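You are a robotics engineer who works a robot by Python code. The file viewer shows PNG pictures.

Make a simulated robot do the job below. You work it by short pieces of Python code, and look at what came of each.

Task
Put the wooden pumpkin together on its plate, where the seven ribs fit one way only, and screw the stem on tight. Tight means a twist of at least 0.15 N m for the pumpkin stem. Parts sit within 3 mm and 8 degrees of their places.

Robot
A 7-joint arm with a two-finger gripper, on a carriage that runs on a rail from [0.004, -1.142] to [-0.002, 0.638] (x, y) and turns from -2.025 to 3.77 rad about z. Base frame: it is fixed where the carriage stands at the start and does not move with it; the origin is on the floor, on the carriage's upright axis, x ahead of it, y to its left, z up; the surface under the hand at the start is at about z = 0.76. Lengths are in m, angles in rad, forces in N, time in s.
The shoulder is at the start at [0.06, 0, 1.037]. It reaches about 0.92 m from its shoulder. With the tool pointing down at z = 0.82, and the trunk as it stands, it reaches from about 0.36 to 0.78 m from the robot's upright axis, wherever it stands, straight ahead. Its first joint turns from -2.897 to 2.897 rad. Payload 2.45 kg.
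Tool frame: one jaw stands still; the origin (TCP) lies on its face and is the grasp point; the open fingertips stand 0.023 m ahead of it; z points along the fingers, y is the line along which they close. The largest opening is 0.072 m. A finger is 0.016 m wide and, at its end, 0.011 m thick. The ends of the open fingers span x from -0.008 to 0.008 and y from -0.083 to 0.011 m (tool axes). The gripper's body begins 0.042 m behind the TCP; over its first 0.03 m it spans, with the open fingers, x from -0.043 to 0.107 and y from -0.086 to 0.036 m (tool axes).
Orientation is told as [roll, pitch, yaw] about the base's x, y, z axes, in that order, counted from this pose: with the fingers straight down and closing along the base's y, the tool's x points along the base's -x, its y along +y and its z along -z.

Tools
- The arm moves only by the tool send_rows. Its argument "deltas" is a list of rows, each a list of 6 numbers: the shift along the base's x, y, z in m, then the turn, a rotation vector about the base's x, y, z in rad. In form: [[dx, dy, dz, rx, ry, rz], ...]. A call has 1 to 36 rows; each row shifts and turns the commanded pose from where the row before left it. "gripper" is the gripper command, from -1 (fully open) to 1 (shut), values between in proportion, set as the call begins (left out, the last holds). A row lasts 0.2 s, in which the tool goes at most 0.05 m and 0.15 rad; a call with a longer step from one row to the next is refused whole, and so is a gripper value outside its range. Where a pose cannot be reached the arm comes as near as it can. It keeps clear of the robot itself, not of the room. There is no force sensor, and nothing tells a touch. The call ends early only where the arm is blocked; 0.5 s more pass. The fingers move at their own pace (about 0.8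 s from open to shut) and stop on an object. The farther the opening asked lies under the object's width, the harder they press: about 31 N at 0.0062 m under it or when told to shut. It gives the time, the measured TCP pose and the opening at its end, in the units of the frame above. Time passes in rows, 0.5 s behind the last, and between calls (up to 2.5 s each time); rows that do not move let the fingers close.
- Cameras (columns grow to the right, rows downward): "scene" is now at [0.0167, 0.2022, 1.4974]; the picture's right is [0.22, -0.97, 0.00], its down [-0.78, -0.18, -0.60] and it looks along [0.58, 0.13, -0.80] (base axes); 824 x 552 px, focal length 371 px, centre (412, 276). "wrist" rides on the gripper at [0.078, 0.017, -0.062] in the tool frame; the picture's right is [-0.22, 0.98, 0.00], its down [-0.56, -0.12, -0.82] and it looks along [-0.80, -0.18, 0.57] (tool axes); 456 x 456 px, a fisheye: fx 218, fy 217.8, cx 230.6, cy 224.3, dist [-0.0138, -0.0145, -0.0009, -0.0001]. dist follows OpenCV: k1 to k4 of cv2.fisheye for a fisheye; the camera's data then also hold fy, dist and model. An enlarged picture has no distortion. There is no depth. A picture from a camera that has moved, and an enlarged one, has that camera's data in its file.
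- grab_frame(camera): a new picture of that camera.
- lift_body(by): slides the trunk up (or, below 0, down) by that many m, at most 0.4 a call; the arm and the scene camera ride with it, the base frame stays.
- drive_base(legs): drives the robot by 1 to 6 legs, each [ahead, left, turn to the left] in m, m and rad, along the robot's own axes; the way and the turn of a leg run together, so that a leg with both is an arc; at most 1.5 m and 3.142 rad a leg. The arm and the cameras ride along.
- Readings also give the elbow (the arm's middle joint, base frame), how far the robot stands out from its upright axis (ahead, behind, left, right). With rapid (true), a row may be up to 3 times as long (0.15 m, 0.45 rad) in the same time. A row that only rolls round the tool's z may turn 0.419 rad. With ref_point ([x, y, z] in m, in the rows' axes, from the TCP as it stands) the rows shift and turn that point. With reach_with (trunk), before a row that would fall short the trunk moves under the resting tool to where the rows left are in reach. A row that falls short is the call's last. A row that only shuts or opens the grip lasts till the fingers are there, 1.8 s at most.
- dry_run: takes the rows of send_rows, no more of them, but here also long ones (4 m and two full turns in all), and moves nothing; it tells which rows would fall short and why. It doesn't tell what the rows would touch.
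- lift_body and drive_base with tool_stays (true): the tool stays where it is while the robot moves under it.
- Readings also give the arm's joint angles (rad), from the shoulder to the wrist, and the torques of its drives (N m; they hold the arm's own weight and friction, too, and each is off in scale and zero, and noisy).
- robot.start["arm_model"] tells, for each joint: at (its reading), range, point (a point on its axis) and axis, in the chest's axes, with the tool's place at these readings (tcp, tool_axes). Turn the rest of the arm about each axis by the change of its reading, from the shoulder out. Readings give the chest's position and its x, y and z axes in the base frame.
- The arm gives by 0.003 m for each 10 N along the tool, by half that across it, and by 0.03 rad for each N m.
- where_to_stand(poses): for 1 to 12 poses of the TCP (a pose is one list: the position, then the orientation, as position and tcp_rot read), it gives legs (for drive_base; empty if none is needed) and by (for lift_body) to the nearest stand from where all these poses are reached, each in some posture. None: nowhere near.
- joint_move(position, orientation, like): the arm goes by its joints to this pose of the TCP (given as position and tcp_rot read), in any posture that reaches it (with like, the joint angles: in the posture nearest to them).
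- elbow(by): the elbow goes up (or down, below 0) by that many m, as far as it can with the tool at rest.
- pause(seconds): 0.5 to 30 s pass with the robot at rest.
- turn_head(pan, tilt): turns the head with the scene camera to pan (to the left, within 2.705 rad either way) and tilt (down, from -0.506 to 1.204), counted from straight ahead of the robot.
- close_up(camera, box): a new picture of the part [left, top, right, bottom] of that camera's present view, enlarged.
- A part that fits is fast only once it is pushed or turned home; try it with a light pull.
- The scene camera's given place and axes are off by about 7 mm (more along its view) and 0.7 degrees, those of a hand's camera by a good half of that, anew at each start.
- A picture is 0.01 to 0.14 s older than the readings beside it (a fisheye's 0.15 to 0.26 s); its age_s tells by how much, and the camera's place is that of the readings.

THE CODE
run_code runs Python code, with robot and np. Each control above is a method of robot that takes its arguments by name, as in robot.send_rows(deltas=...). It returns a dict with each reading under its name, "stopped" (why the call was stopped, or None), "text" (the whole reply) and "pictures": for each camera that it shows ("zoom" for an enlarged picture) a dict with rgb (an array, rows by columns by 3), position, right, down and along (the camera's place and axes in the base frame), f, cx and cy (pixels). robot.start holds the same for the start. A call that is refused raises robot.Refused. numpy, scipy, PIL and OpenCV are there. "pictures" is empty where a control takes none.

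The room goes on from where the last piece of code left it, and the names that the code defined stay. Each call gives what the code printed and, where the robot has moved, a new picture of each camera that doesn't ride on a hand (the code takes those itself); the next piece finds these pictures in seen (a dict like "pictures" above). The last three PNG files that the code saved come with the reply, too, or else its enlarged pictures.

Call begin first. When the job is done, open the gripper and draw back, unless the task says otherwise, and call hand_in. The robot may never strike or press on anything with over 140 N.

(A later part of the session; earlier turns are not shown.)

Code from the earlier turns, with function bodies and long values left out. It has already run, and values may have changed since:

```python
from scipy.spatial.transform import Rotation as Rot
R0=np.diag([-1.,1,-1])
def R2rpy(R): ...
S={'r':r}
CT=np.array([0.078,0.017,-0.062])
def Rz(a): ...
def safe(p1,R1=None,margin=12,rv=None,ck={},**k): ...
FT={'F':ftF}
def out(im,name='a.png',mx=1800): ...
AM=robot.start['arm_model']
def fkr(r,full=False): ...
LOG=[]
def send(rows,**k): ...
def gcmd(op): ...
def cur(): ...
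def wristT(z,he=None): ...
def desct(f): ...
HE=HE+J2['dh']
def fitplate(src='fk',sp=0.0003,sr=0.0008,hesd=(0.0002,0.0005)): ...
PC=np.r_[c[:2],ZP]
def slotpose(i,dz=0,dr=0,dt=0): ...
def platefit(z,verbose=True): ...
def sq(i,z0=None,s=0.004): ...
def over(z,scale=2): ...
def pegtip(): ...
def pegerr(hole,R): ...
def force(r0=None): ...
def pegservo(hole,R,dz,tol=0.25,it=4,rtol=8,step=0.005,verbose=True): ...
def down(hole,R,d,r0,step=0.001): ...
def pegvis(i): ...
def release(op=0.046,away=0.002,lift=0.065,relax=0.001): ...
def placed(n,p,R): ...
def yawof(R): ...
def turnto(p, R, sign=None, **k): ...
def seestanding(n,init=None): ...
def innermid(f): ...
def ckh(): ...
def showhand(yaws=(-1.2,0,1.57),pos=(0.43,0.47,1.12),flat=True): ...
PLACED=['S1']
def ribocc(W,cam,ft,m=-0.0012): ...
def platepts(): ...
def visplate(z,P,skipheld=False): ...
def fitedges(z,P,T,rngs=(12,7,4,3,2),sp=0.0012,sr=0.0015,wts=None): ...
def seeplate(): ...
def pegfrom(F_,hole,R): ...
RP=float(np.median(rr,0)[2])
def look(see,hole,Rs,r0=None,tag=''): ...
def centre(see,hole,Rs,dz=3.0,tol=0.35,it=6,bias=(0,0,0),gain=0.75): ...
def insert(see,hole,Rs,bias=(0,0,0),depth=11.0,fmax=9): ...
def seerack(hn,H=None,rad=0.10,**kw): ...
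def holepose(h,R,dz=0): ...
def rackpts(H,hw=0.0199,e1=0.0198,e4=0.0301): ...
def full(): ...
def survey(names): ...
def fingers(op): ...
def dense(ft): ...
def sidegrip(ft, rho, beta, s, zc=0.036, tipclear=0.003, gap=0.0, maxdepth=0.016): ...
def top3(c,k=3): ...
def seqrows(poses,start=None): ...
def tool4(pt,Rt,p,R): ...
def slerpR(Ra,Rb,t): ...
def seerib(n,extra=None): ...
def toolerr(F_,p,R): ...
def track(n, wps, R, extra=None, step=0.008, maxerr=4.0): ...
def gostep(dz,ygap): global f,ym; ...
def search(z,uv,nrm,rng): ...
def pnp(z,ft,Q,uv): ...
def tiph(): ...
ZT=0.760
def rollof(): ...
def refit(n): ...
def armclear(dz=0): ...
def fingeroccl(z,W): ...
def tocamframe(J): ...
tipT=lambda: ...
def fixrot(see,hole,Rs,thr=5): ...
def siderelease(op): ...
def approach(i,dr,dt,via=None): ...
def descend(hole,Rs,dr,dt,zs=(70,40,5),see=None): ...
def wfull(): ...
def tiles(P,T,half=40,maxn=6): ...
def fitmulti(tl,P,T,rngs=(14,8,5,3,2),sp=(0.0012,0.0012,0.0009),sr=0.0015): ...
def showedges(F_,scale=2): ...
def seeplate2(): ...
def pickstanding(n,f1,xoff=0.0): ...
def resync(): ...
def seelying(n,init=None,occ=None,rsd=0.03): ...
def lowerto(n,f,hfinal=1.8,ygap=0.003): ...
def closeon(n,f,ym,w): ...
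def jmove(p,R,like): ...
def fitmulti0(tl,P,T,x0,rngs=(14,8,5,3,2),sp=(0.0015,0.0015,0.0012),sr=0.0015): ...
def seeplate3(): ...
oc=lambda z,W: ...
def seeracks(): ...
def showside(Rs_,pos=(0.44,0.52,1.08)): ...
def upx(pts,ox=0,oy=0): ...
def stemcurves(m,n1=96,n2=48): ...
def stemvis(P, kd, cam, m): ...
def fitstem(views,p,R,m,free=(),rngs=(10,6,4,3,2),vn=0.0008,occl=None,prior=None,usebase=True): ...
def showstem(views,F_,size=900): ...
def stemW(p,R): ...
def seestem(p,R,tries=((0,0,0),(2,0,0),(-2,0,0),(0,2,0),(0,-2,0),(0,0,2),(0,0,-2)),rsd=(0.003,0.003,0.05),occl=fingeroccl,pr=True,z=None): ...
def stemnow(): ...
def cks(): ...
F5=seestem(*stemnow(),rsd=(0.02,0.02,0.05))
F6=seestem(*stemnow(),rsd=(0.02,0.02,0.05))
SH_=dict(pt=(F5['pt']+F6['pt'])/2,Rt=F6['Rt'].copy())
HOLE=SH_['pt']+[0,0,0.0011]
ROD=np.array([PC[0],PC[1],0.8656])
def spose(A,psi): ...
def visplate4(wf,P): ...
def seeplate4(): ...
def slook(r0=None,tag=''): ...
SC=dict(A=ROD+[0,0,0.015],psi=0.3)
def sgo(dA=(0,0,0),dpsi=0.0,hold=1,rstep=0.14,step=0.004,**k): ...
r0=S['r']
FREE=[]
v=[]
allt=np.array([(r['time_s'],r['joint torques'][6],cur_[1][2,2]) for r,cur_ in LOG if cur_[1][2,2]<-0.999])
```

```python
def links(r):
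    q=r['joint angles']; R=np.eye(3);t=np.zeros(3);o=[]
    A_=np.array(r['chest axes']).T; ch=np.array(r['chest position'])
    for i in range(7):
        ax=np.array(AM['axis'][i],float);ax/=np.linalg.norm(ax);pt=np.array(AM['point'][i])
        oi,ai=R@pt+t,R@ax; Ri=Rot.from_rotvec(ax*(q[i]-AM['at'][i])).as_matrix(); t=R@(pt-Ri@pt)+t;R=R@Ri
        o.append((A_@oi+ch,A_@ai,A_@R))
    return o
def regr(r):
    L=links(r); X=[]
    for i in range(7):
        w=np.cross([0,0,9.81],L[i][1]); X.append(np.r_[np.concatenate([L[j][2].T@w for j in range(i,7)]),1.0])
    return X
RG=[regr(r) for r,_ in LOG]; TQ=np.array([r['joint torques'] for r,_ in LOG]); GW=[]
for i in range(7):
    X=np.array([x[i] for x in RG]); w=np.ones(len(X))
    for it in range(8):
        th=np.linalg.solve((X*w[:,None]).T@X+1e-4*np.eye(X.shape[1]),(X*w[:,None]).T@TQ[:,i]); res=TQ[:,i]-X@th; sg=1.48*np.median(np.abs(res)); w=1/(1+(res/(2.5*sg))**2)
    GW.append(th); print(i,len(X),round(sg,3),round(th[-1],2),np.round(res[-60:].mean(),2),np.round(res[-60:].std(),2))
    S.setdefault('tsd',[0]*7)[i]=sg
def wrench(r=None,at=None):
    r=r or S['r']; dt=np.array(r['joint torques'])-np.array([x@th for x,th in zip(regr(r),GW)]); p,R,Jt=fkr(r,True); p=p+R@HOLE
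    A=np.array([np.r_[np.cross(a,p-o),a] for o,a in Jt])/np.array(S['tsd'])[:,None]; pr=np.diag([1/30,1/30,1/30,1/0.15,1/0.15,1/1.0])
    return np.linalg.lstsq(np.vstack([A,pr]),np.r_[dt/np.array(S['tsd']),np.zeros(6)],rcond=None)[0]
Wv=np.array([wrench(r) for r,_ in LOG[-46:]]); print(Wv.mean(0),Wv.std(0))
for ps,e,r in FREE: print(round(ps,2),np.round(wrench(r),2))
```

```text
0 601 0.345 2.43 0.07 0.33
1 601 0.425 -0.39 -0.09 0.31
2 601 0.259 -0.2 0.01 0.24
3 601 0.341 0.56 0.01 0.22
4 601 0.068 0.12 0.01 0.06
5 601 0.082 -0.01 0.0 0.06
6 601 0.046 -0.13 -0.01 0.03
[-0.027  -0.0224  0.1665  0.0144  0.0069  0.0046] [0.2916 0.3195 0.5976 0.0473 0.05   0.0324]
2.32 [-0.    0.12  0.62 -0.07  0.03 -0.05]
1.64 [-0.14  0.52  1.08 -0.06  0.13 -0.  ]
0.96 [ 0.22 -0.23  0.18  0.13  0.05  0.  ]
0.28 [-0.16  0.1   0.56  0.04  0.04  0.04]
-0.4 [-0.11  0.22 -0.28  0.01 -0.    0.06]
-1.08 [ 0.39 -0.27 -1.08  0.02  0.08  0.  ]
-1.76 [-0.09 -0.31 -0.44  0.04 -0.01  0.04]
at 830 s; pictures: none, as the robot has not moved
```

```python
def slook(tag=''):
    F_=seeplate4(); S['F']=F_; p,Q=F_['tool']; e=(p+Q@HOLE-ROD)*1000; ax=-Q[:,2]*1000; w_=wrench()
    print(tag,'psi %.2f'%SC['psi'],'e',np.round(e,2),'tilt',np.round(ax[:2]),'g %d/%d'%(F_['good'].sum(),len(F_['good'])),'cmd',np.round((SC['A']-ROD)*1000,1),'j7 %.2f'%S['r']['joint angles'][6],'F',np.round(w_[:3],1),'M',np.round(w_[3:],2)); return e,w_
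sgo(dpsi=3.2-SC['psi'],hold=2)
e,w_=slook(); sgo(np.r_[-e[:2]*0.8,4-e[2]]/1000,hold=2)
for k in range(6):
    e,w_=slook('c')
    if np.abs(e[:2]).max()<0.3: break
    sgo(np.r_[-e[:2]*0.7,(3-e[2])*0.5]/1000,hold=1)
for k in range(10):
    sgo(np.r_[-e[:2]*(0.4 if e[2]>-0.5 else 0),-1.3]/1000,hold=1,step=0.001); e,w_=slook('d')
    if w_[2]<-3: break
F7=seestem(*stemnow(),rsd=(0.02,0.02,0.05)); out(showstem([F7['z']],F7))
```

```text
psi 3.20 e [ 0.23  0.27 14.88] tilt [-3.  4.] g 83/86 cmd [ 0.  0. 15.] j7 -1.97 F [-0.3 -0.3  0.1] M [ 0.09 -0.08 -0.05]
c psi 3.20 e [-0.32 -0.4   4.63] tilt [-1.  4.] g 83/85 cmd [-0.2 -0.2  4.1] j7 -1.93 F [-0.3 -0.3  1.7] M [-0.01 -0.02 -0.01]
c psi 3.20 e [-0.32 -0.34  4.76] tilt [-2.  3.] g 82/85 cmd [0.  0.1 3.3] j7 -1.93 F [ 0.1 -0.1 -0.9] M [ 0.08 -0.03 -0.02]
c psi 3.20 e [-0.3  -0.56  3.68] tilt [-2.  3.] g 84/86 cmd [0.3 0.3 2.4] j7 -1.93 F [ 0.2 -0.2 -0.8] M [-0.1   0.01  0.03]
c psi 3.20 e [ 0.66 -0.08  2.85] tilt [-3.  3.] g 83/86 cmd [0.5 0.7 2.1] j7 -1.93 F [-0.3 -0.8  0.2] M [0.09 0.06 0.03]
c psi 3.20 e [ 0.59 -0.02  2.91] tilt [-3.  3.] g 80/84 cmd [0.  0.8 2.2] j7 -1.93 F [-0.2  0.5 -0.5] M [-0.13 -0.06 -0.04]
c psi 3.20 e [0.38 0.92 2.88] tilt [-3.  3.] g 80/84 cmd [-0.4  0.8  2.2] j7 -1.93 F [-0.4 -0.1 -0.1] M [ 0.02 -0.03 -0.02]
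d psi 3.20 e [-1.31 -0.53  1.75] tilt [-2.  3.] g 81/84 cmd [-0.8 -0.2  1. ] j7 -1.92 F [-0.2  0.4 -1.4] M [-0.12  0.07 -0.01]
d psi 3.20 e [-0.45 -0.57 -0.46] tilt [-1.  3.] g 81/84 cmd [-0.3 -0.  -0.3] j7 -1.92 F [-0.8 -0.7  2.6] M [0.03 0.01 0.  ]
d psi 3.20 e [-0.42 -0.56 -1.2 ] tilt [-1.  4.] g 81/84 cmd [-0.1  0.2 -1.6] j7 -1.91 F [-0.9 -0.   1.3] M [ 0.02 -0.09  0.02]
d psi 3.20 e [-0.59 -0.45 -2.26] tilt [-2.  4.] g 81/84 cmd [-0.1  0.2 -2.9] j7 -1.91 F [-0.3 -0.7  1. ] M [0.04 0.02 0.04]
d psi 3.20 e [-0.66 -0.33 -3.51] tilt [-2.  5.] g 83/85 cmd [-0.1  0.2 -4.2] j7 -1.90 F [-0.2 -0.2  0.8] M [ 0.02  0.   -0.02]
d psi 3.20 e [-0.69 -0.41 -4.83] tilt [-2.  4.] g 81/84 cmd [-0.1  0.2 -5.5] j7 -1.90 F [-0.4  0.3  0. ] M [-0.04 -0.02 -0.03]
d psi 3.20 e [-0.34  0.33 -7.19] tilt [-2.  3.] g 81/84 cmd [-0.1  0.2 -6.8] j7 -1.89 F [-0.5  0.3  0.2] M [ 0.06 -0.09 -0.06]
d psi 3.20 e [-0.44  0.05 -8.5 ] tilt [-2.  4.] g 81/84 cmd [-0.1  0.2 -8.1] j7 -1.89 F [-0.1  1.   3.4] M [0.1  0.04 0.02]
d psi 3.20 e [-0.52 -0.   -8.44] tilt [-3.  2.] g 80/84 cmd [-0.1  0.2 -9.4] j7 -1.89 F [ 0.2  1.8 -6.5] M [-0.06 -0.   -0.  ]
stem in tool [ -0.17 -12.57  33.26] axis [   -4.6     1.3 -1000. ] yaw -0.4 good 96/105 sd [0.06 0.04 0.08 2.06 2.72 3.71]
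at 849 s; pictures: scene, a.png
```

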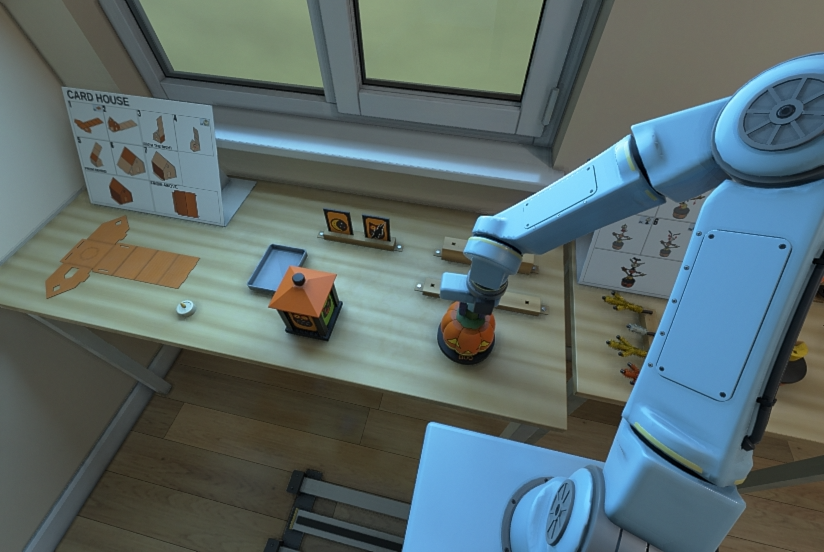

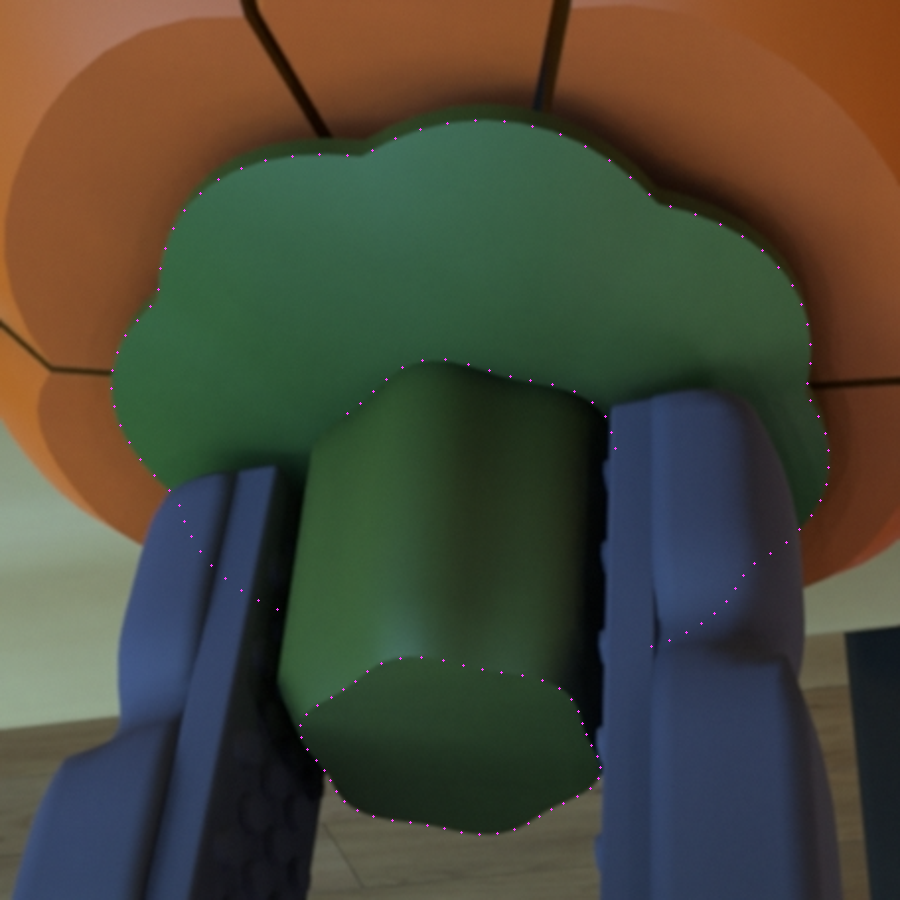

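```python
SLOG=[]
def sstep(dpsi,w_,fz=-2.5,pitch=0.0015,tag='s'):
    lat=-np.clip(w_[:2],-6,6)*0.10/1000*(np.abs(w_[:2])>0.8); dz=np.clip((fz-w_[2])*0.15,-0.6,0.8)/1000-pitch*abs(dpsi)/2/np.pi
    sgo(np.r_[lat,dz],dpsi,hold=1); e,w_=slook(tag); SLOG.append((SC['psi'],e,w_,S['r'])); return e,w_
for k in range(6):
    e,w_=sstep(-0.35,w_)
    if w_[5]<-0.12 or np.abs(w_[:3]).max()>14: print('stop'); break
F7=seestem(*stemnow(),rsd=(0.02,0.02,0.05)); out(showstem([F7['z']],F7))
```

```text
s psi 2.85 e [-0.3   0.27 -8.51] tilt [1. 5.] g 81/87 cmd [-0.1  0.  -8.9] j7 -1.55 F [-0.1  0.2 -0.3] M [ 0.04 -0.01 -0.06]
s psi 2.50 e [-0.11  0.3  -8.4 ] tilt [4. 4.] g 79/84 cmd [-0.1  0.  -9.3] j7 -1.20 F [ 0.6  0.5 -4.1] M [ 0.02 -0.16 -0.06]
s psi 2.15 e [-0.07  0.31 -8.55] tilt [1. 2.] g 71/85 cmd [-0.1  0.  -9.2] j7 -0.86 F [ 1.5 -1.2 -3.2] M [ 0.02 -0.07 -0.02]
s psi 1.80 e [ 0.04  0.33 -8.62] tilt [2. 1.] g 71/85 cmd [-0.3  0.1 -9.2] j7 -0.53 F [ 0.2  0.5 -3.3] M [ 0.05 -0.09 -0.07]
s psi 1.45 e [ 0.17  0.31 -8.64] tilt [ 4. -1.] g 63/84 cmd [-0.3  0.1 -9.1] j7 -0.22 F [ 2.5 -1.4  0.7] M [ 0.    0.11 -0.08]
s psi 1.10 e [ 0.29  0.26 -8.92] tilt [ 2. -3.] g 61/86 cmd [-0.5  0.3 -9.7] j7 0.09 F [ 1.7 -1.7 -2.7] M [ 0.03  0.04 -0.03]
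stem in tool [ -0.28 -12.6   33.23] axis [   -0.4     1.5 -1000. ] yaw -0.3 good 93/105 sd [0.05 0.04 0.08 1.99 2.33 3.6 ]
at 855 s; pictures: scene, a.png
```

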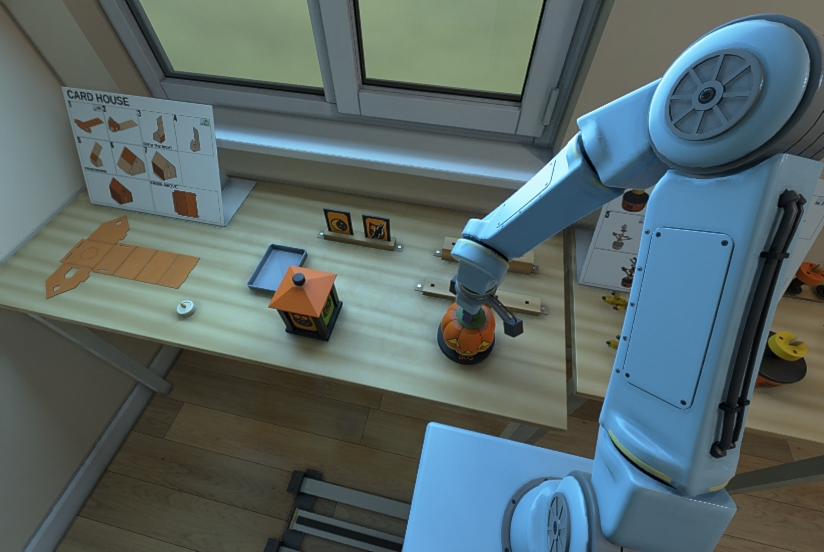

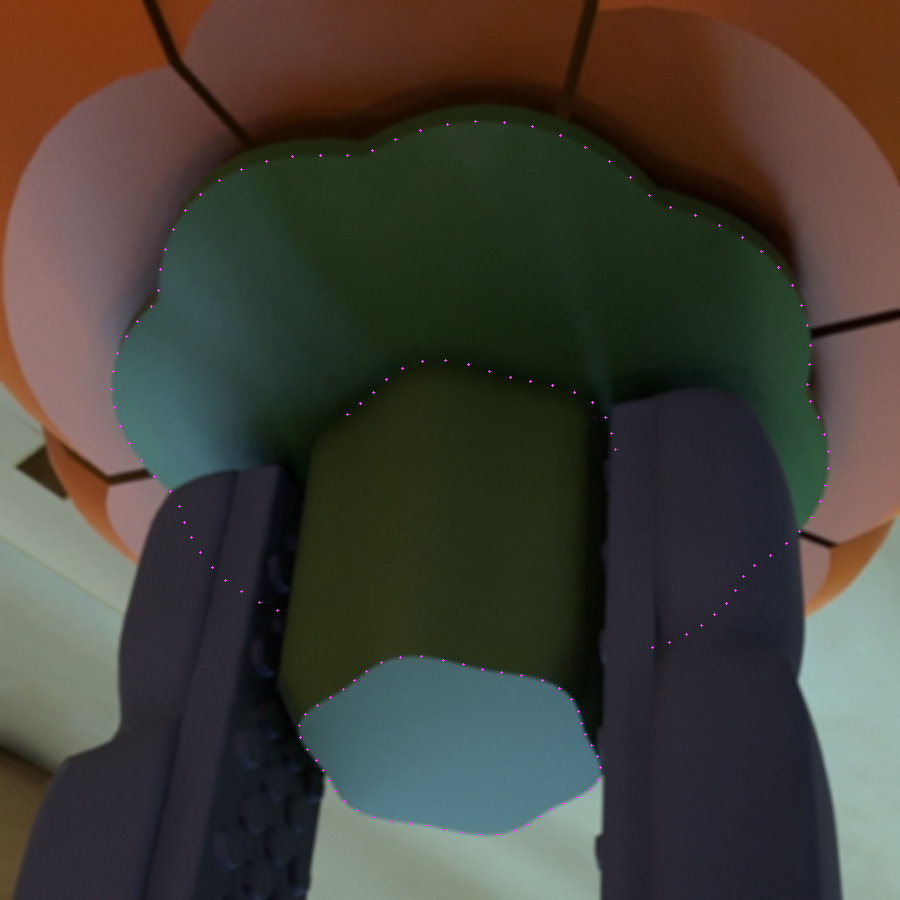

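```python
GS=gcmd(0.0228); r=sgo(hold=4,gripper=GS); print(r['opening']); e,w_=slook()
F7=seestem(*stemnow(),rsd=(0.02,0.02,0.05))
def stroke(to,w_,step=0.35):
    while SC['psi']>to+1e-3:
        e,w_=sstep(-min(step,SC['psi']-to),w_,pitch=0.00125)
        if np.abs(w_[:3]).max()>14: print('force'); return w_,'force'
        if w_[5]<-0.135:
            m=np.mean([wrench(sgo(hold=0))[5] for k in range(3)]); print('   Mz',round(m,3))
            if m<-0.11: return w_,'tight'
    return w_,'end'
w_,why=stroke(3.2-np.radians(300),w_); print(why)
F7=seestem(*stemnow(),rsd=(0.02,0.02,0.05)); out(showstem([F7['z']],F7))
```

```text
0.0257
 psi 1.10 e [ 0.22  0.25 -8.89] tilt [ 3. -5.] g 60/86 cmd [-0.5  0.3 -9.7] j7 0.09 F [ 1.5 -2.4 -3.1] M [ 0.03  0.01 -0.03]
stem in tool [ -0.26 -12.76  33.24] axis [   -2.      2.1 -1000. ] yaw -0.4 good 94/106 sd [0.05 0.04 0.08 1.99 2.24 3.63]
s psi 0.75 e [ 0.29  0.25 -8.95] tilt [ 1. -4.] g 60/84 cmd [-0.7  0.5 -9.7] j7 0.37 F [ 2.3 -1.  -1.2] M [ 0.    0.06 -0.07]
s psi 0.40 e [ 0.27  0.12 -8.9 ] tilt [-2. -4.] g 60/84 cmd [-0.9  0.6 -9.9] j7 0.63 F [ 0.9 -0.8 -2.7] M [ 0.12 -0.   -0.06]
s psi 0.05 e [ 0.22  0.04 -9.02] tilt [-2. -3.] g 62/83 cmd [ -1.    0.7 -10. ] j7 0.91 F [-3.4 -0.5  0. ] M [-0.    0.07  0.01]
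s psi -0.30 e [ 0.15 -0.15 -9.27] tilt [-1. -4.] g 73/83 cmd [ -0.6   0.7 -10.4] j7 1.14 F [ 0.2 -1.1 -3.5] M [-0.04  0.08 -0.07]
s psi -0.65 e [ 0.16 -0.18 -9.39] tilt [-2. -2.] g 78/84 cmd [ -0.6   0.8 -10.3] j7 1.37 F [-3.  -0.8 -2.8] M [-0.07 -0.01 -0.05]
s psi -1.00 e [ 0.22 -0.18 -9.43] tilt [-2. -2.] g 81/82 cmd [ -0.3   0.8 -10.4] j7 1.59 F [-0.3 -1.3 -3.4] M [-0.07  0.02 -0.06]
s psi -1.35 e [-0.09 -0.25 -9.49] tilt [-5. -2.] g 80/83 cmd [ -0.3   1.  -10.3] j7 1.80 F [-3.2 -0.6 -2.2] M [ 0.03  0.03 -0.05]
s psi -1.70 e [ 0.04 -0.23 -9.56] tilt [-3. -1.] g 81/84 cmd [ -0.    1.  -10.4] j7 2.05 F [-1.   1.2 -3.1] M [-0.02 -0.14 -0.04]
s psi -2.04 e [-0.06 -0.3  -9.65] tilt [-1.  1.] g 81/83 cmd [  0.1   0.8 -10.4] j7 2.25 F [-0.3  1.  -3.2] M [ 0.06 -0.04 -0.03]
end
stem in tool [ -0.23 -12.78  33.23] axis [   -4.3    -0.1 -1000. ] yaw -0.3 good 96/106 sd [0.05 0.05 0.07 2.03 2.25 3.61]
at 864 s; pictures: scene, a.png
```

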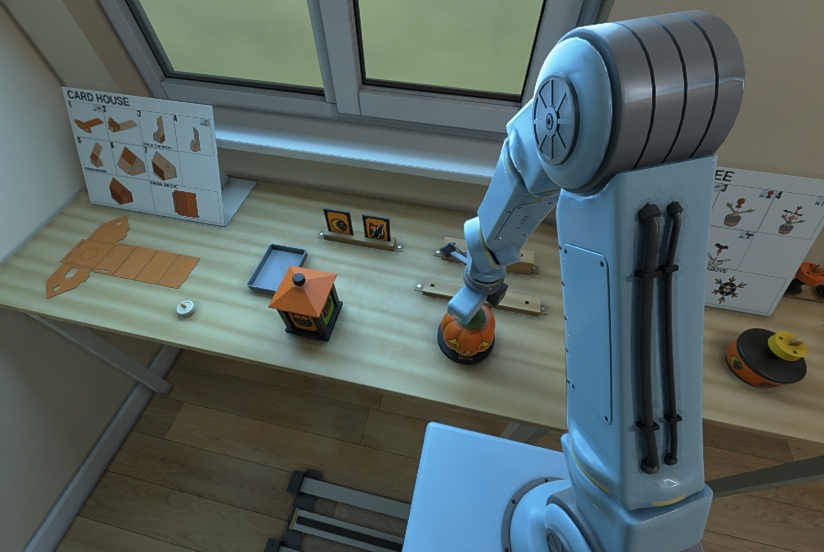

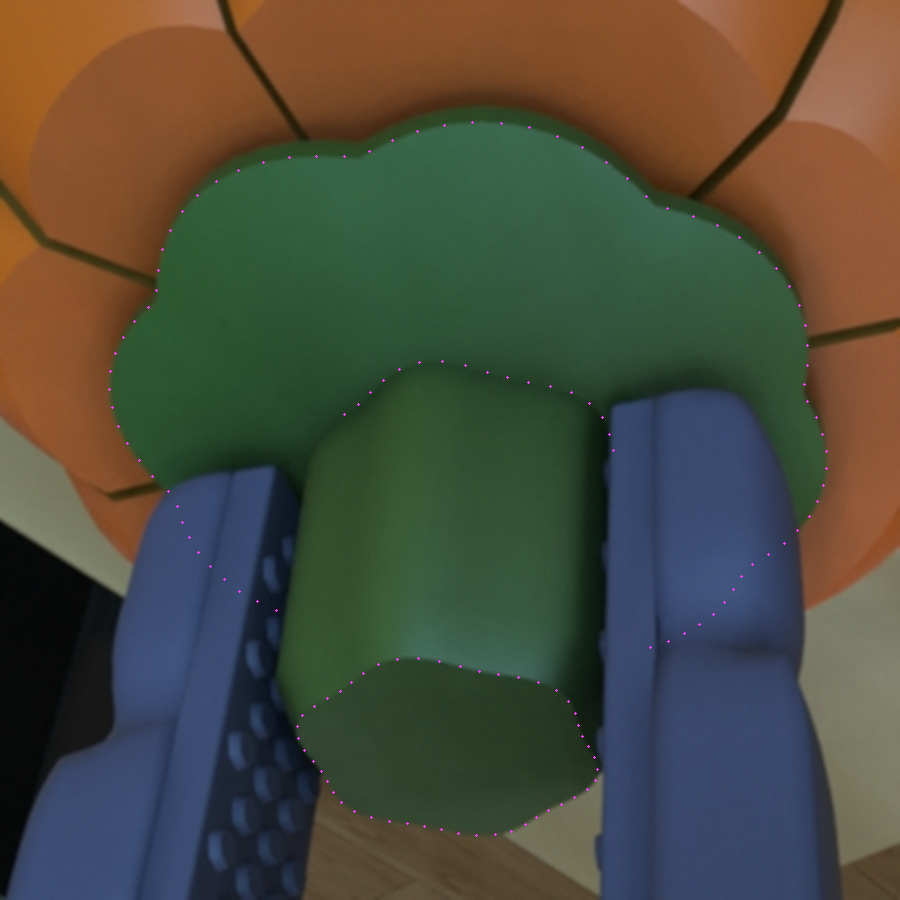

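```python
SC['gap']=0.0
def spose(A,psi,gap=None):
    R=Rz(psi)@R0; return np.array(A)-R@(HOLE-[0,SC['gap'] if gap is None else gap,0]),R
def setgap(gp,hold=0):
    SC['gap']=gp; return send(seqrows([spose(SC['A'],SC['psi'])])+[[0.]*6]*hold)
def regrip(F_,psi,gs):
    Rw=F_['R'].copy(); pw=F_['p'].copy()
    sgo([0,0,0.0008],hold=0); sgo(hold=3,gripper=gcmd(0.037)); print('opening',S['r']['opening'])
    setgap(0.005); sgo([0,0,0.002],hold=0); sgo(dpsi=psi-SC['psi'],hold=1); sgo([0,0,-0.002],hold=0); setgap(0.002,2)
    for k in range(3):
        G=seestem(pw,Rw); t=G['pt']-SH_['pt']+[0,0.002,0]
        if np.abs(t).max()>0.004: raise RuntimeError('unexpected')
        if np.abs(t).max()<0.0006: break
        sgo(S['cmd'][1]@t*0.8,hold=2)
    setgap(0.0,1); sgo(hold=1,gripper=gcmd(0.029)); sgo(hold=3,gripper=gs); print('opening',S['r']['opening'])
    G=seestem(G['p'],G['R'],rsd=(0.01,0.01,0.05)); SH_['Rt']=G['Rt']; SH_['pt']=G['pt']; HOLE[2]=G['pt'][2]+0.0011-0.0003; return G
SH_['pt']=F7['pt']; SH_['Rt']=F7['Rt']; print(HOLE)
G=regrip(F7,3.2,GS); e,w_=slook(); out(showstem([G['z']],G))
```

```text
[-0.0001 -0.0125  0.034 ]
opening 0.0367
stem in tool [  0.57 -13.98  33.23] axis [    1.9     3.4 -1000. ] yaw 59.7 good 107/115 sd [0.06 0.04 0.07 1.25 1.81 3.32]
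stem in tool [ -0.77 -15.14  33.31] axis [    1.8     2.6 -1000. ] yaw 59.7 good 106/113 sd [0.06 0.04 0.07 1.36 1.9  3.47]
opening 0.0257
stem in tool [ -0.3  -12.66  33.21] axis [    1.2     1.8 -1000. ] yaw 59.7 good 95/104 sd [0.06 0.04 0.08 2.13 2.76 3.52]
 psi 3.20 e [-0.19  0.01 -9.18] tilt [-6.  4.] g 80/84 cmd [ 0.8  0.2 -9.6] j7 -1.88 F [-0.2 -0.7 -0.5] M [ 0.   -0.02 -0.01]
at 880 s; pictures: scene, a.png
```

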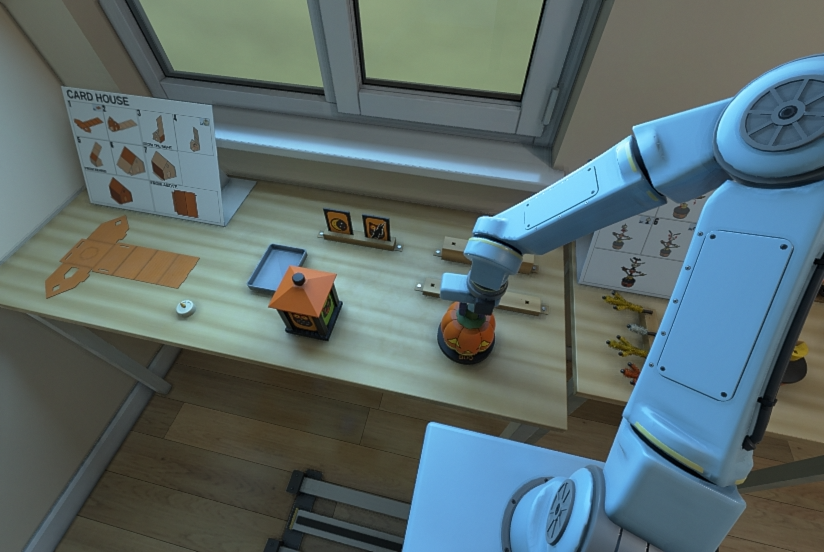

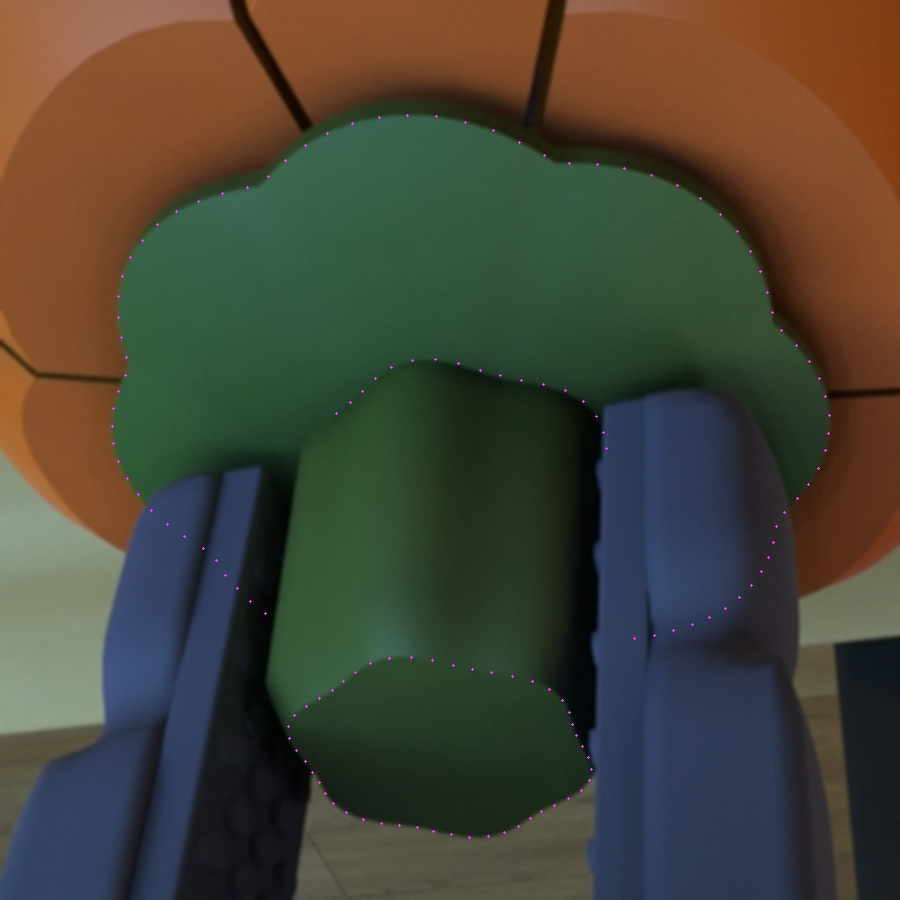

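```python
w_,why=stroke(3.2-np.radians(300),w_); print(why)
F7=seestem(*stemnow(),rsd=(0.02,0.02,0.05)); out(showstem([F7['z']],F7))
```

```text
s psi 2.85 e [-0.02  0.01 -9.21] tilt [-1.  4.] g 80/87 cmd [  0.8   0.2 -10. ] j7 -1.54 F [ 2.3 -0.8 -0.8] M [-0.02  0.03 -0.03]
s psi 2.50 e [-0.05  0.16 -9.41] tilt [1. 4.] g 79/84 cmd [  0.5   0.2 -10.3] j7 -1.19 F [ 1.8  1.6 -3.1] M [-0.09  0.03 -0.06]
s psi 2.15 e [-0.11  0.09 -9.41] tilt [ 2. -1.] g 69/85 cmd [  0.3   0.1 -10.2] j7 -0.85 F [ 1.2 -1.5 -3.4] M [-0.06 -0.   -0.06]
s psi 1.80 e [-0.06  0.06 -9.45] tilt [2. 1.] g 71/85 cmd [  0.2   0.2 -10.2] j7 -0.52 F [ 2.6 -0.7 -3.3] M [0.04 0.06 0.01]
s psi 1.45 e [ 0.03  0.16 -9.5 ] tilt [ 2. -1.] g 63/84 cmd [ -0.    0.2 -10.1] j7 -0.19 F [ 1.9 -0.7 -3.3] M [-0.04  0.08 -0.01]
s psi 1.10 e [ 0.14  0.2  -9.61] tilt [ 2. -2.] g 59/86 cmd [ -0.2   0.2 -10.1] j7 0.10 F [ 3.2 -0.7  0.3] M [-0.06  0.13 -0.05]
s psi 0.75 e [ 0.03  0.07 -9.6 ] tilt [-0. -3.] g 56/83 cmd [ -0.5   0.2 -10.6] j7 0.38 F [ 2.6 -2.  -3.6] M [ 0.13  0.02 -0.07]
s psi 0.40 e [ 0.3   0.04 -9.76] tilt [-2. -3.] g 59/83 cmd [ -0.8   0.4 -10.5] j7 0.68 F [-0.9 -0.1 -2.3] M [-0.02 -0.04 -0.01]
s psi 0.05 e [ 0.17 -0.   -9.7 ] tilt [-2. -2.] g 65/84 cmd [ -0.7   0.4 -10.6] j7 0.93 F [-1.8 -2.7 -2. ] M [ 0.09 -0.07 -0.07]
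s psi -0.30 e [  0.14  -0.09 -10.06] tilt [ 0. -4.] g 71/83 cmd [ -0.5   0.7 -10.7] j7 1.15 F [ 0.2 -2.5 -3.6] M [ 0.04 -0.12 -0.1 ]
s psi -0.65 e [  0.14  -0.1  -10.14] tilt [-0. -3.] g 77/84 cmd [ -0.5   0.9 -10.6] j7 1.38 F [-0.7  0.2 -3.7] M [-0.07  0.08 -0.05]
s psi -1.00 e [  0.22  -0.11 -10.28] tilt [ 0. -2.] g 84/87 cmd [ -0.5   0.9 -10.5] j7 1.64 F [-1.3 -1.2  0.1] M [0.08 0.08 0.03]
s psi -1.35 e [  0.02  -0.16 -10.42] tilt [-2. -2.] g 80/82 cmd [ -0.4   1.1 -11. ] j7 1.85 F [-1.2 -0.1 -1.4] M [ 0.03 -0.12 -0.07]
s psi -1.70 e [ -0.06  -0.13 -10.55] tilt [-3. -1.] g 80/83 cmd [ -0.3   1.1 -11.2] j7 2.06 F [-2.8  0.1 -2.9] M [ 0.08 -0.12 -0.06]
s psi -2.04 e [ -0.18  -0.1  -10.56] tilt [-5. -1.] g 78/81 cmd [ -0.    1.1 -11.2] j7 2.25 F [-2.1  1.7 -2.3] M [ 0.03 -0.16 -0.06]
end
stem in tool [ -0.3  -12.62  33.22] axis [   -1.6    -0.3 -1000. ] yaw 59.5 good 93/104 sd [0.05 0.04 0.08 1.97 2.42 3.51]
at 894 s; pictures: scene, a.png
```

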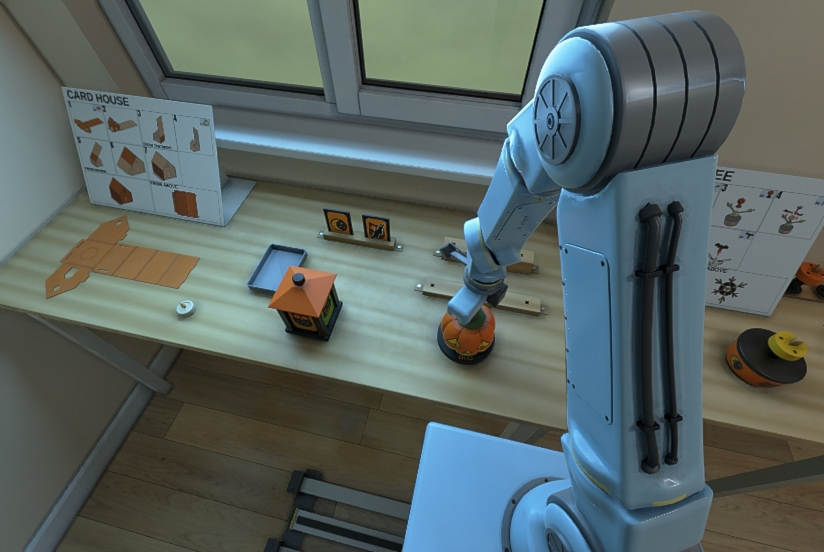

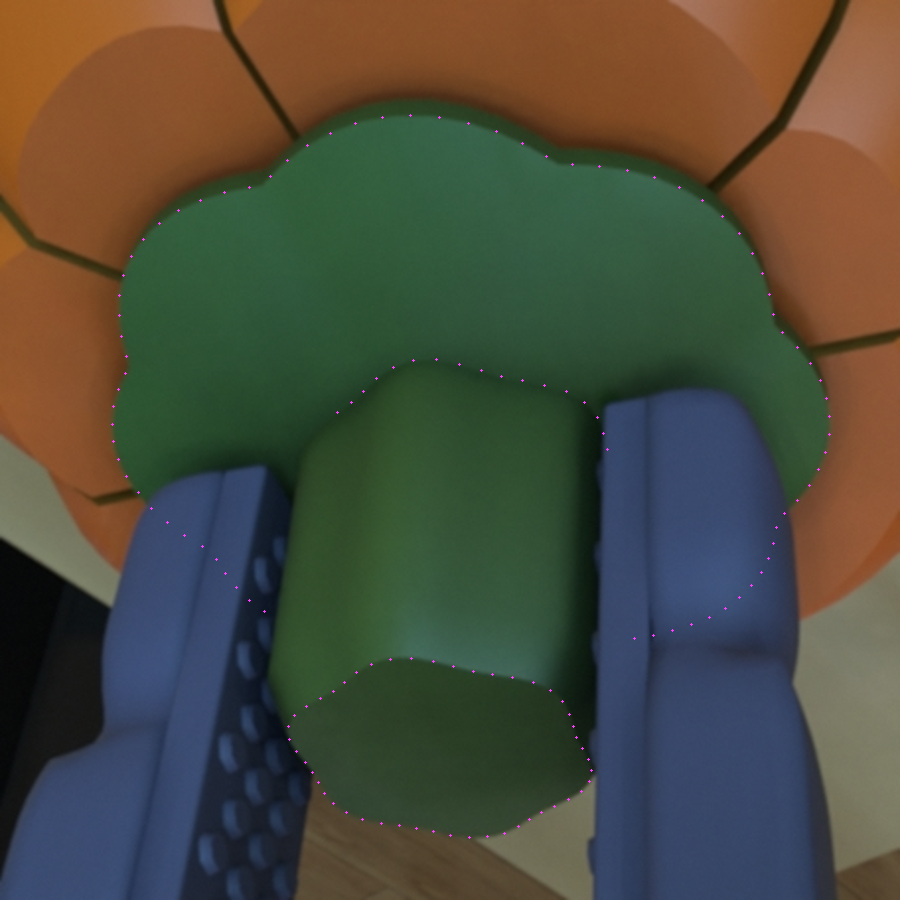

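```python
G=regrip(F7,3.2,GS); e,w_=slook()
w_,why=stroke(3.2-np.radians(300),w_,step=0.25); print(why)
F7=seestem(*stemnow(),rsd=(0.02,0.02,0.1)); out(showstem([F7['z']],F7))
```

```text
opening 0.0366
stem in tool [ -0.14 -14.23  32.12] axis [   -2.7    -3.2 -1000. ] yaw 119.6 good 98/108 sd [0.06 0.04 0.07 1.44 1.95 3.72]
stem in tool [ -0.12 -14.07  33.08] axis [   -2.2    -3.3 -1000. ] yaw 119.6 good 100/109 sd [0.06 0.04 0.07 1.43 1.88 3.72]
opening 0.0255
stem in tool [  0.02 -12.67  33.13] axis [   -2.4    -2.8 -1000. ] yaw 119.7 good 97/106 sd [0.06 0.04 0.08 1.84 2.63 3.45]
 psi 3.20 e [ -0.62   0.07 -10.63] tilt [-3.  0.] g 79/81 cmd [ 0.1  0.7 -9.6] j7 -1.89 F [-0.7  0.2  0.1] M [-0.04 -0.02  0.02]
s psi 2.95 e [ -0.38   0.2  -10.57] tilt [ 2. -0.] g 80/85 cmd [  0.1   0.7 -10. ] j7 -1.63 F [ 3.  -0.6  0.9] M [-0.03  0.08 -0.06]
s psi 2.70 e [ -0.45   0.25 -10.81] tilt [2. 4.] g 77/83 cmd [ -0.2   0.7 -10.6] j7 -1.38 F [0.8 0.4 0. ] M [-0.06 -0.13 -0.01]
s psi 2.45 e [ -0.58   0.24 -10.7 ] tilt [2. 1.] g 76/82 cmd [ -0.2   0.7 -11. ] j7 -1.13 F [0.4 0.  0.2] M [ 0.07 -0.03 -0.06]
s psi 2.20 e [ -0.29   0.36 -10.81] tilt [ 6. -1.] g 75/83 cmd [ -0.2   0.7 -11.4] j7 -0.89 F [ 0.9  0.8 -3.2] M [ 0.04 -0.01  0.01]
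s psi 1.95 e [ -0.13   0.45 -10.94] tilt [5. 1.] g 68/85 cmd [ -0.2   0.7 -11.4] j7 -0.65 F [ 3.5  0.8 -2.1] M [-0.01  0.08 -0.03]
s psi 1.70 e [ -0.07   0.4  -10.83] tilt [ 4. -0.] g 70/82 cmd [ -0.6   0.7 -11.5] j7 -0.41 F [-0.2  0.2 -3.1] M [ 0.02 -0.02 -0.1 ]
s psi 1.45 e [ -0.03   0.43 -10.84] tilt [ 3. -1.] g 63/82 cmd [ -0.6   0.7 -11.4] j7 -0.18 F [ 0.4 -1.1 -2.9] M [0.14 0.03 0.03]
s psi 1.20 e [  0.12   0.45 -10.95] tilt [ 3. -3.] g 62/82 cmd [ -0.6   0.8 -11.4] j7 0.04 F [ 0.9  0.  -2.8] M [-0.    0.05 -0.01]
s psi 0.95 e [  0.16   0.29 -10.83] tilt [ 1. -6.] g 57/87 cmd [ -0.7   0.8 -11.4] j7 0.26 F [-0.7  0.4 -3.3] M [-0.15  0.01 -0.04]
s psi 0.70 e [  0.38   0.29 -11.13] tilt [0. 1.] g 59/82 cmd [ -0.7   0.8 -11.4] j7 0.46 F [ 0.6  1.3 -2.7] M [-0.03  0.08 -0.07]
s psi 0.45 e [  0.28   0.05 -10.94] tilt [-3. -1.] g 55/81 cmd [ -0.7   0.6 -11.4] j7 0.65 F [-0.7  0.  -4.1] M [-0.06 -0.01 -0.05]
s psi 0.20 e [  0.42   0.01 -11.08] tilt [-2. -0.] g 64/85 cmd [ -0.7   0.6 -11.2] j7 0.83 F [-0.4 -0.7  0.4] M [ 0.11 -0.02 -0.02]
s psi -0.05 e [  0.79  -0.1  -11.23] tilt [-0. -1.] g 65/83 cmd [ -0.7   0.6 -11.7] j7 1.02 F [-1.7 -2.9 -3. ] M [0.03 0.05 0.02]
s psi -0.30 e [  0.33  -0.22 -11.22] tilt [-1. -2.] g 72/83 cmd [ -0.5   0.9 -11.7] j7 1.19 F [-2.3 -1.4 -3. ] M [ 0.01 -0.02 -0.  ]
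s psi -0.55 e [  0.25  -0.27 -11.32] tilt [-3. -1.] g 77/85 cmd [ -0.3   1.1 -11.6] j7 1.36 F [-2.7 -1.  -2.8] M [ 0.02 -0.02 -0.06]
s psi -0.80 e [  0.2   -0.37 -11.39] tilt [-3. -2.] g 80/83 cmd [ -0.    1.2 -11.6] j7 1.52 F [-0.2 -0.6 -3.4] M [-0.01 -0.05 -0.09]
s psi -1.05 e [  0.05  -0.41 -11.28] tilt [-3. -2.] g 81/83 cmd [ -0.    1.2 -11.6] j7 1.67 F [ 1.6 -0.5 -3.1] M [ 0.    0.06 -0.07]
s psi -1.30 e [ -0.02  -0.39 -11.56] tilt [-1. -1.] g 81/83 cmd [ -0.2   1.2 -11.5] j7 1.85 F [-0.4  1.5 -4. ] M [-0.04 -0.01 -0.09]
s psi -1.55 e [ -0.15  -0.43 -11.53] tilt [-1. -1.] g 83/86 cmd [ -0.2   1.  -11.4] j7 2.00 F [-0.4  0.8 -0.5] M [-0.09 -0.02 -0.06]
s psi -1.80 e [ -0.04  -0.38 -11.61] tilt [ 1. -0.] g 80/83 cmd [ -0.2   0.9 -11.7] j7 2.15 F [-3.4  1.9 -3.5] M [-0.03 -0.2  -0.07]
s psi -2.04 e [ -0.25  -0.32 -11.55] tilt [-0. -0.] g 80/83 cmd [  0.2   0.7 -11.6] j7 2.29 F [-0.7  0.  -2.6] M [ 0.   -0.04  0.03]
end
stem in tool [ -0.08 -12.61  32.97] axis [   -4.7    -2.7 -1000. ] yaw 121.8 good 96/107 sd [0.05 0.04 0.07 2.02 2.2  3.37]
at 926 s; pictures: scene, a.png
```

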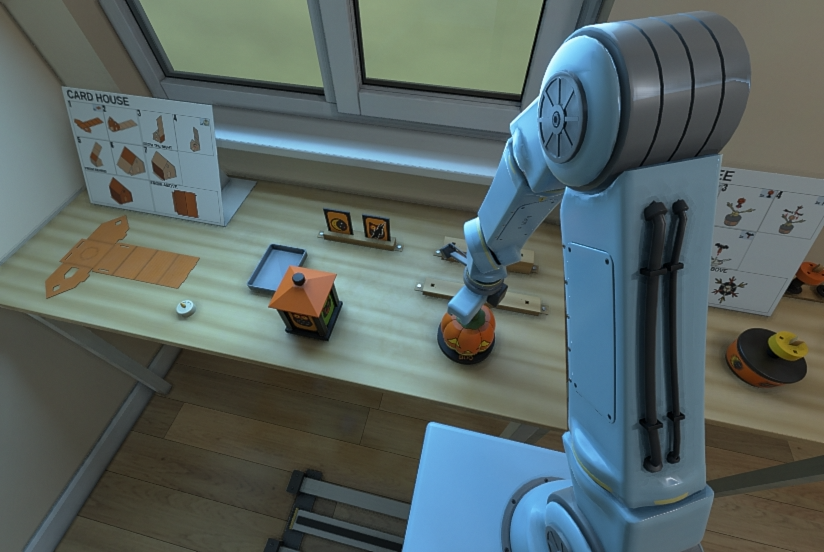

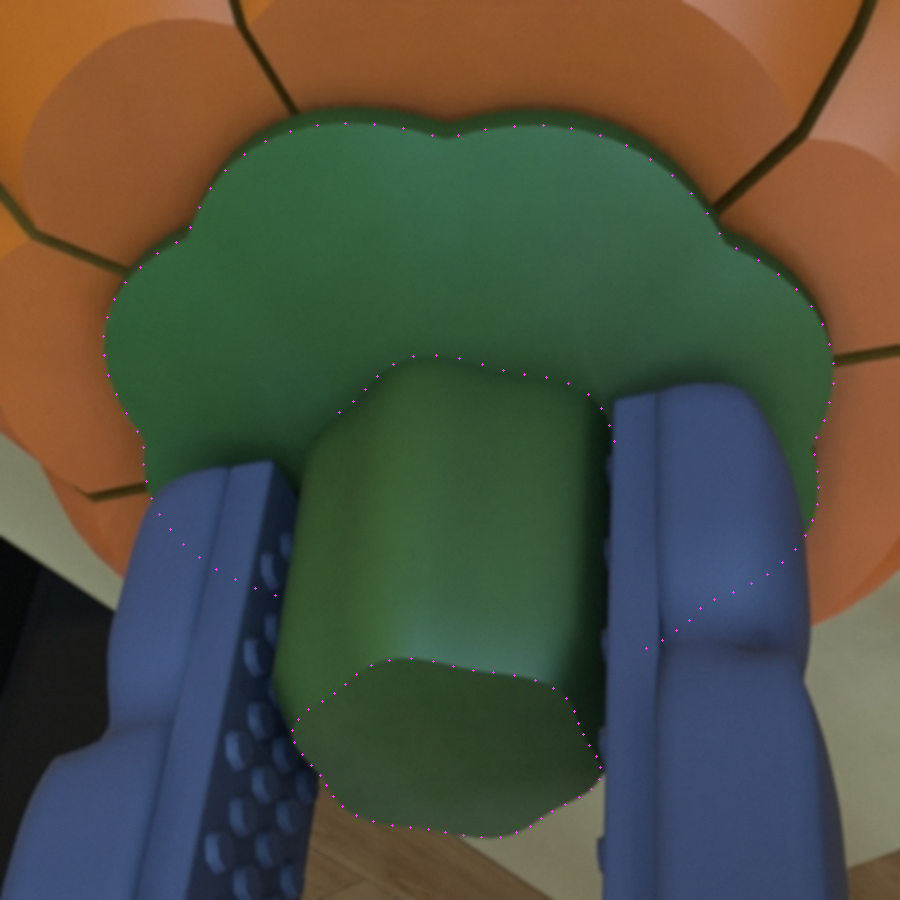

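```python
def syaw(G): return np.degrees(np.arctan2(G['Rt'][1,0],-G['Rt'][0,0]))
def probe(d,n,hold=0,extra=2):
    for k in range(n):
        r=sgo(dpsi=d,hold=hold); ws=[wrench(r)]+[wrench(sgo(hold=0)) for j in range(extra)]
        G=seestem(*stemnow(),rsd=(0.02,0.02,0.1),pr=False); SH_['Rt']=G['Rt']; ws=np.array(ws)
        print('psi %.3f'%SC['psi'],'toolyaw %.3f'%R2rpy(cur()[1])[2],'Mz',np.round(ws[:,5],2),'F',np.round(ws[:,:3].mean(0),1),'yaw in hand %.1f'%syaw(G),'z %.2f'%(G['pt'][2]*1000),'good',G['good'])
        if ws[:,5].mean()<-0.25: break
    return G
SH_['Rt']=F7['Rt']
G=probe(-0.04,6)
```

```text
psi -2.076 toolyaw -2.072 Mz [-0.02  0.01 -0.01] F [-0.2  0.9 -2.5] yaw in hand 121.9 z 33.05 good 96
psi -2.116 toolyaw -2.119 Mz [-0.02 -0.07 -0.  ] F [-0.   1.2 -2.4] yaw in hand 121.9 z 33.03 good 96
psi -2.156 toolyaw -2.154 Mz [-0.02  0.02  0.09] F [ 0.3  1.9 -0.4] yaw in hand 121.9 z 33.01 good 97
psi -2.196 toolyaw -2.194 Mz [-0.05 -0.06 -0.04] F [0.5 1.4 0.7] yaw in hand 122.0 z 33.00 good 98
psi -2.236 toolyaw -2.237 Mz [ 0.   -0.06 -0.03] F [ 0.6  0.6 -0. ] yaw in hand 122.0 z 32.99 good 96
psi -2.276 toolyaw -2.272 Mz [-0.06 -0.05 -0.03] F [-1.8  0.6 -2. ] yaw in hand 122.0 z 32.97 good 94
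at 932 s; pictures: scene, 2433_zoom.png, 2437_zoom.png, 2441_zoom.png
```

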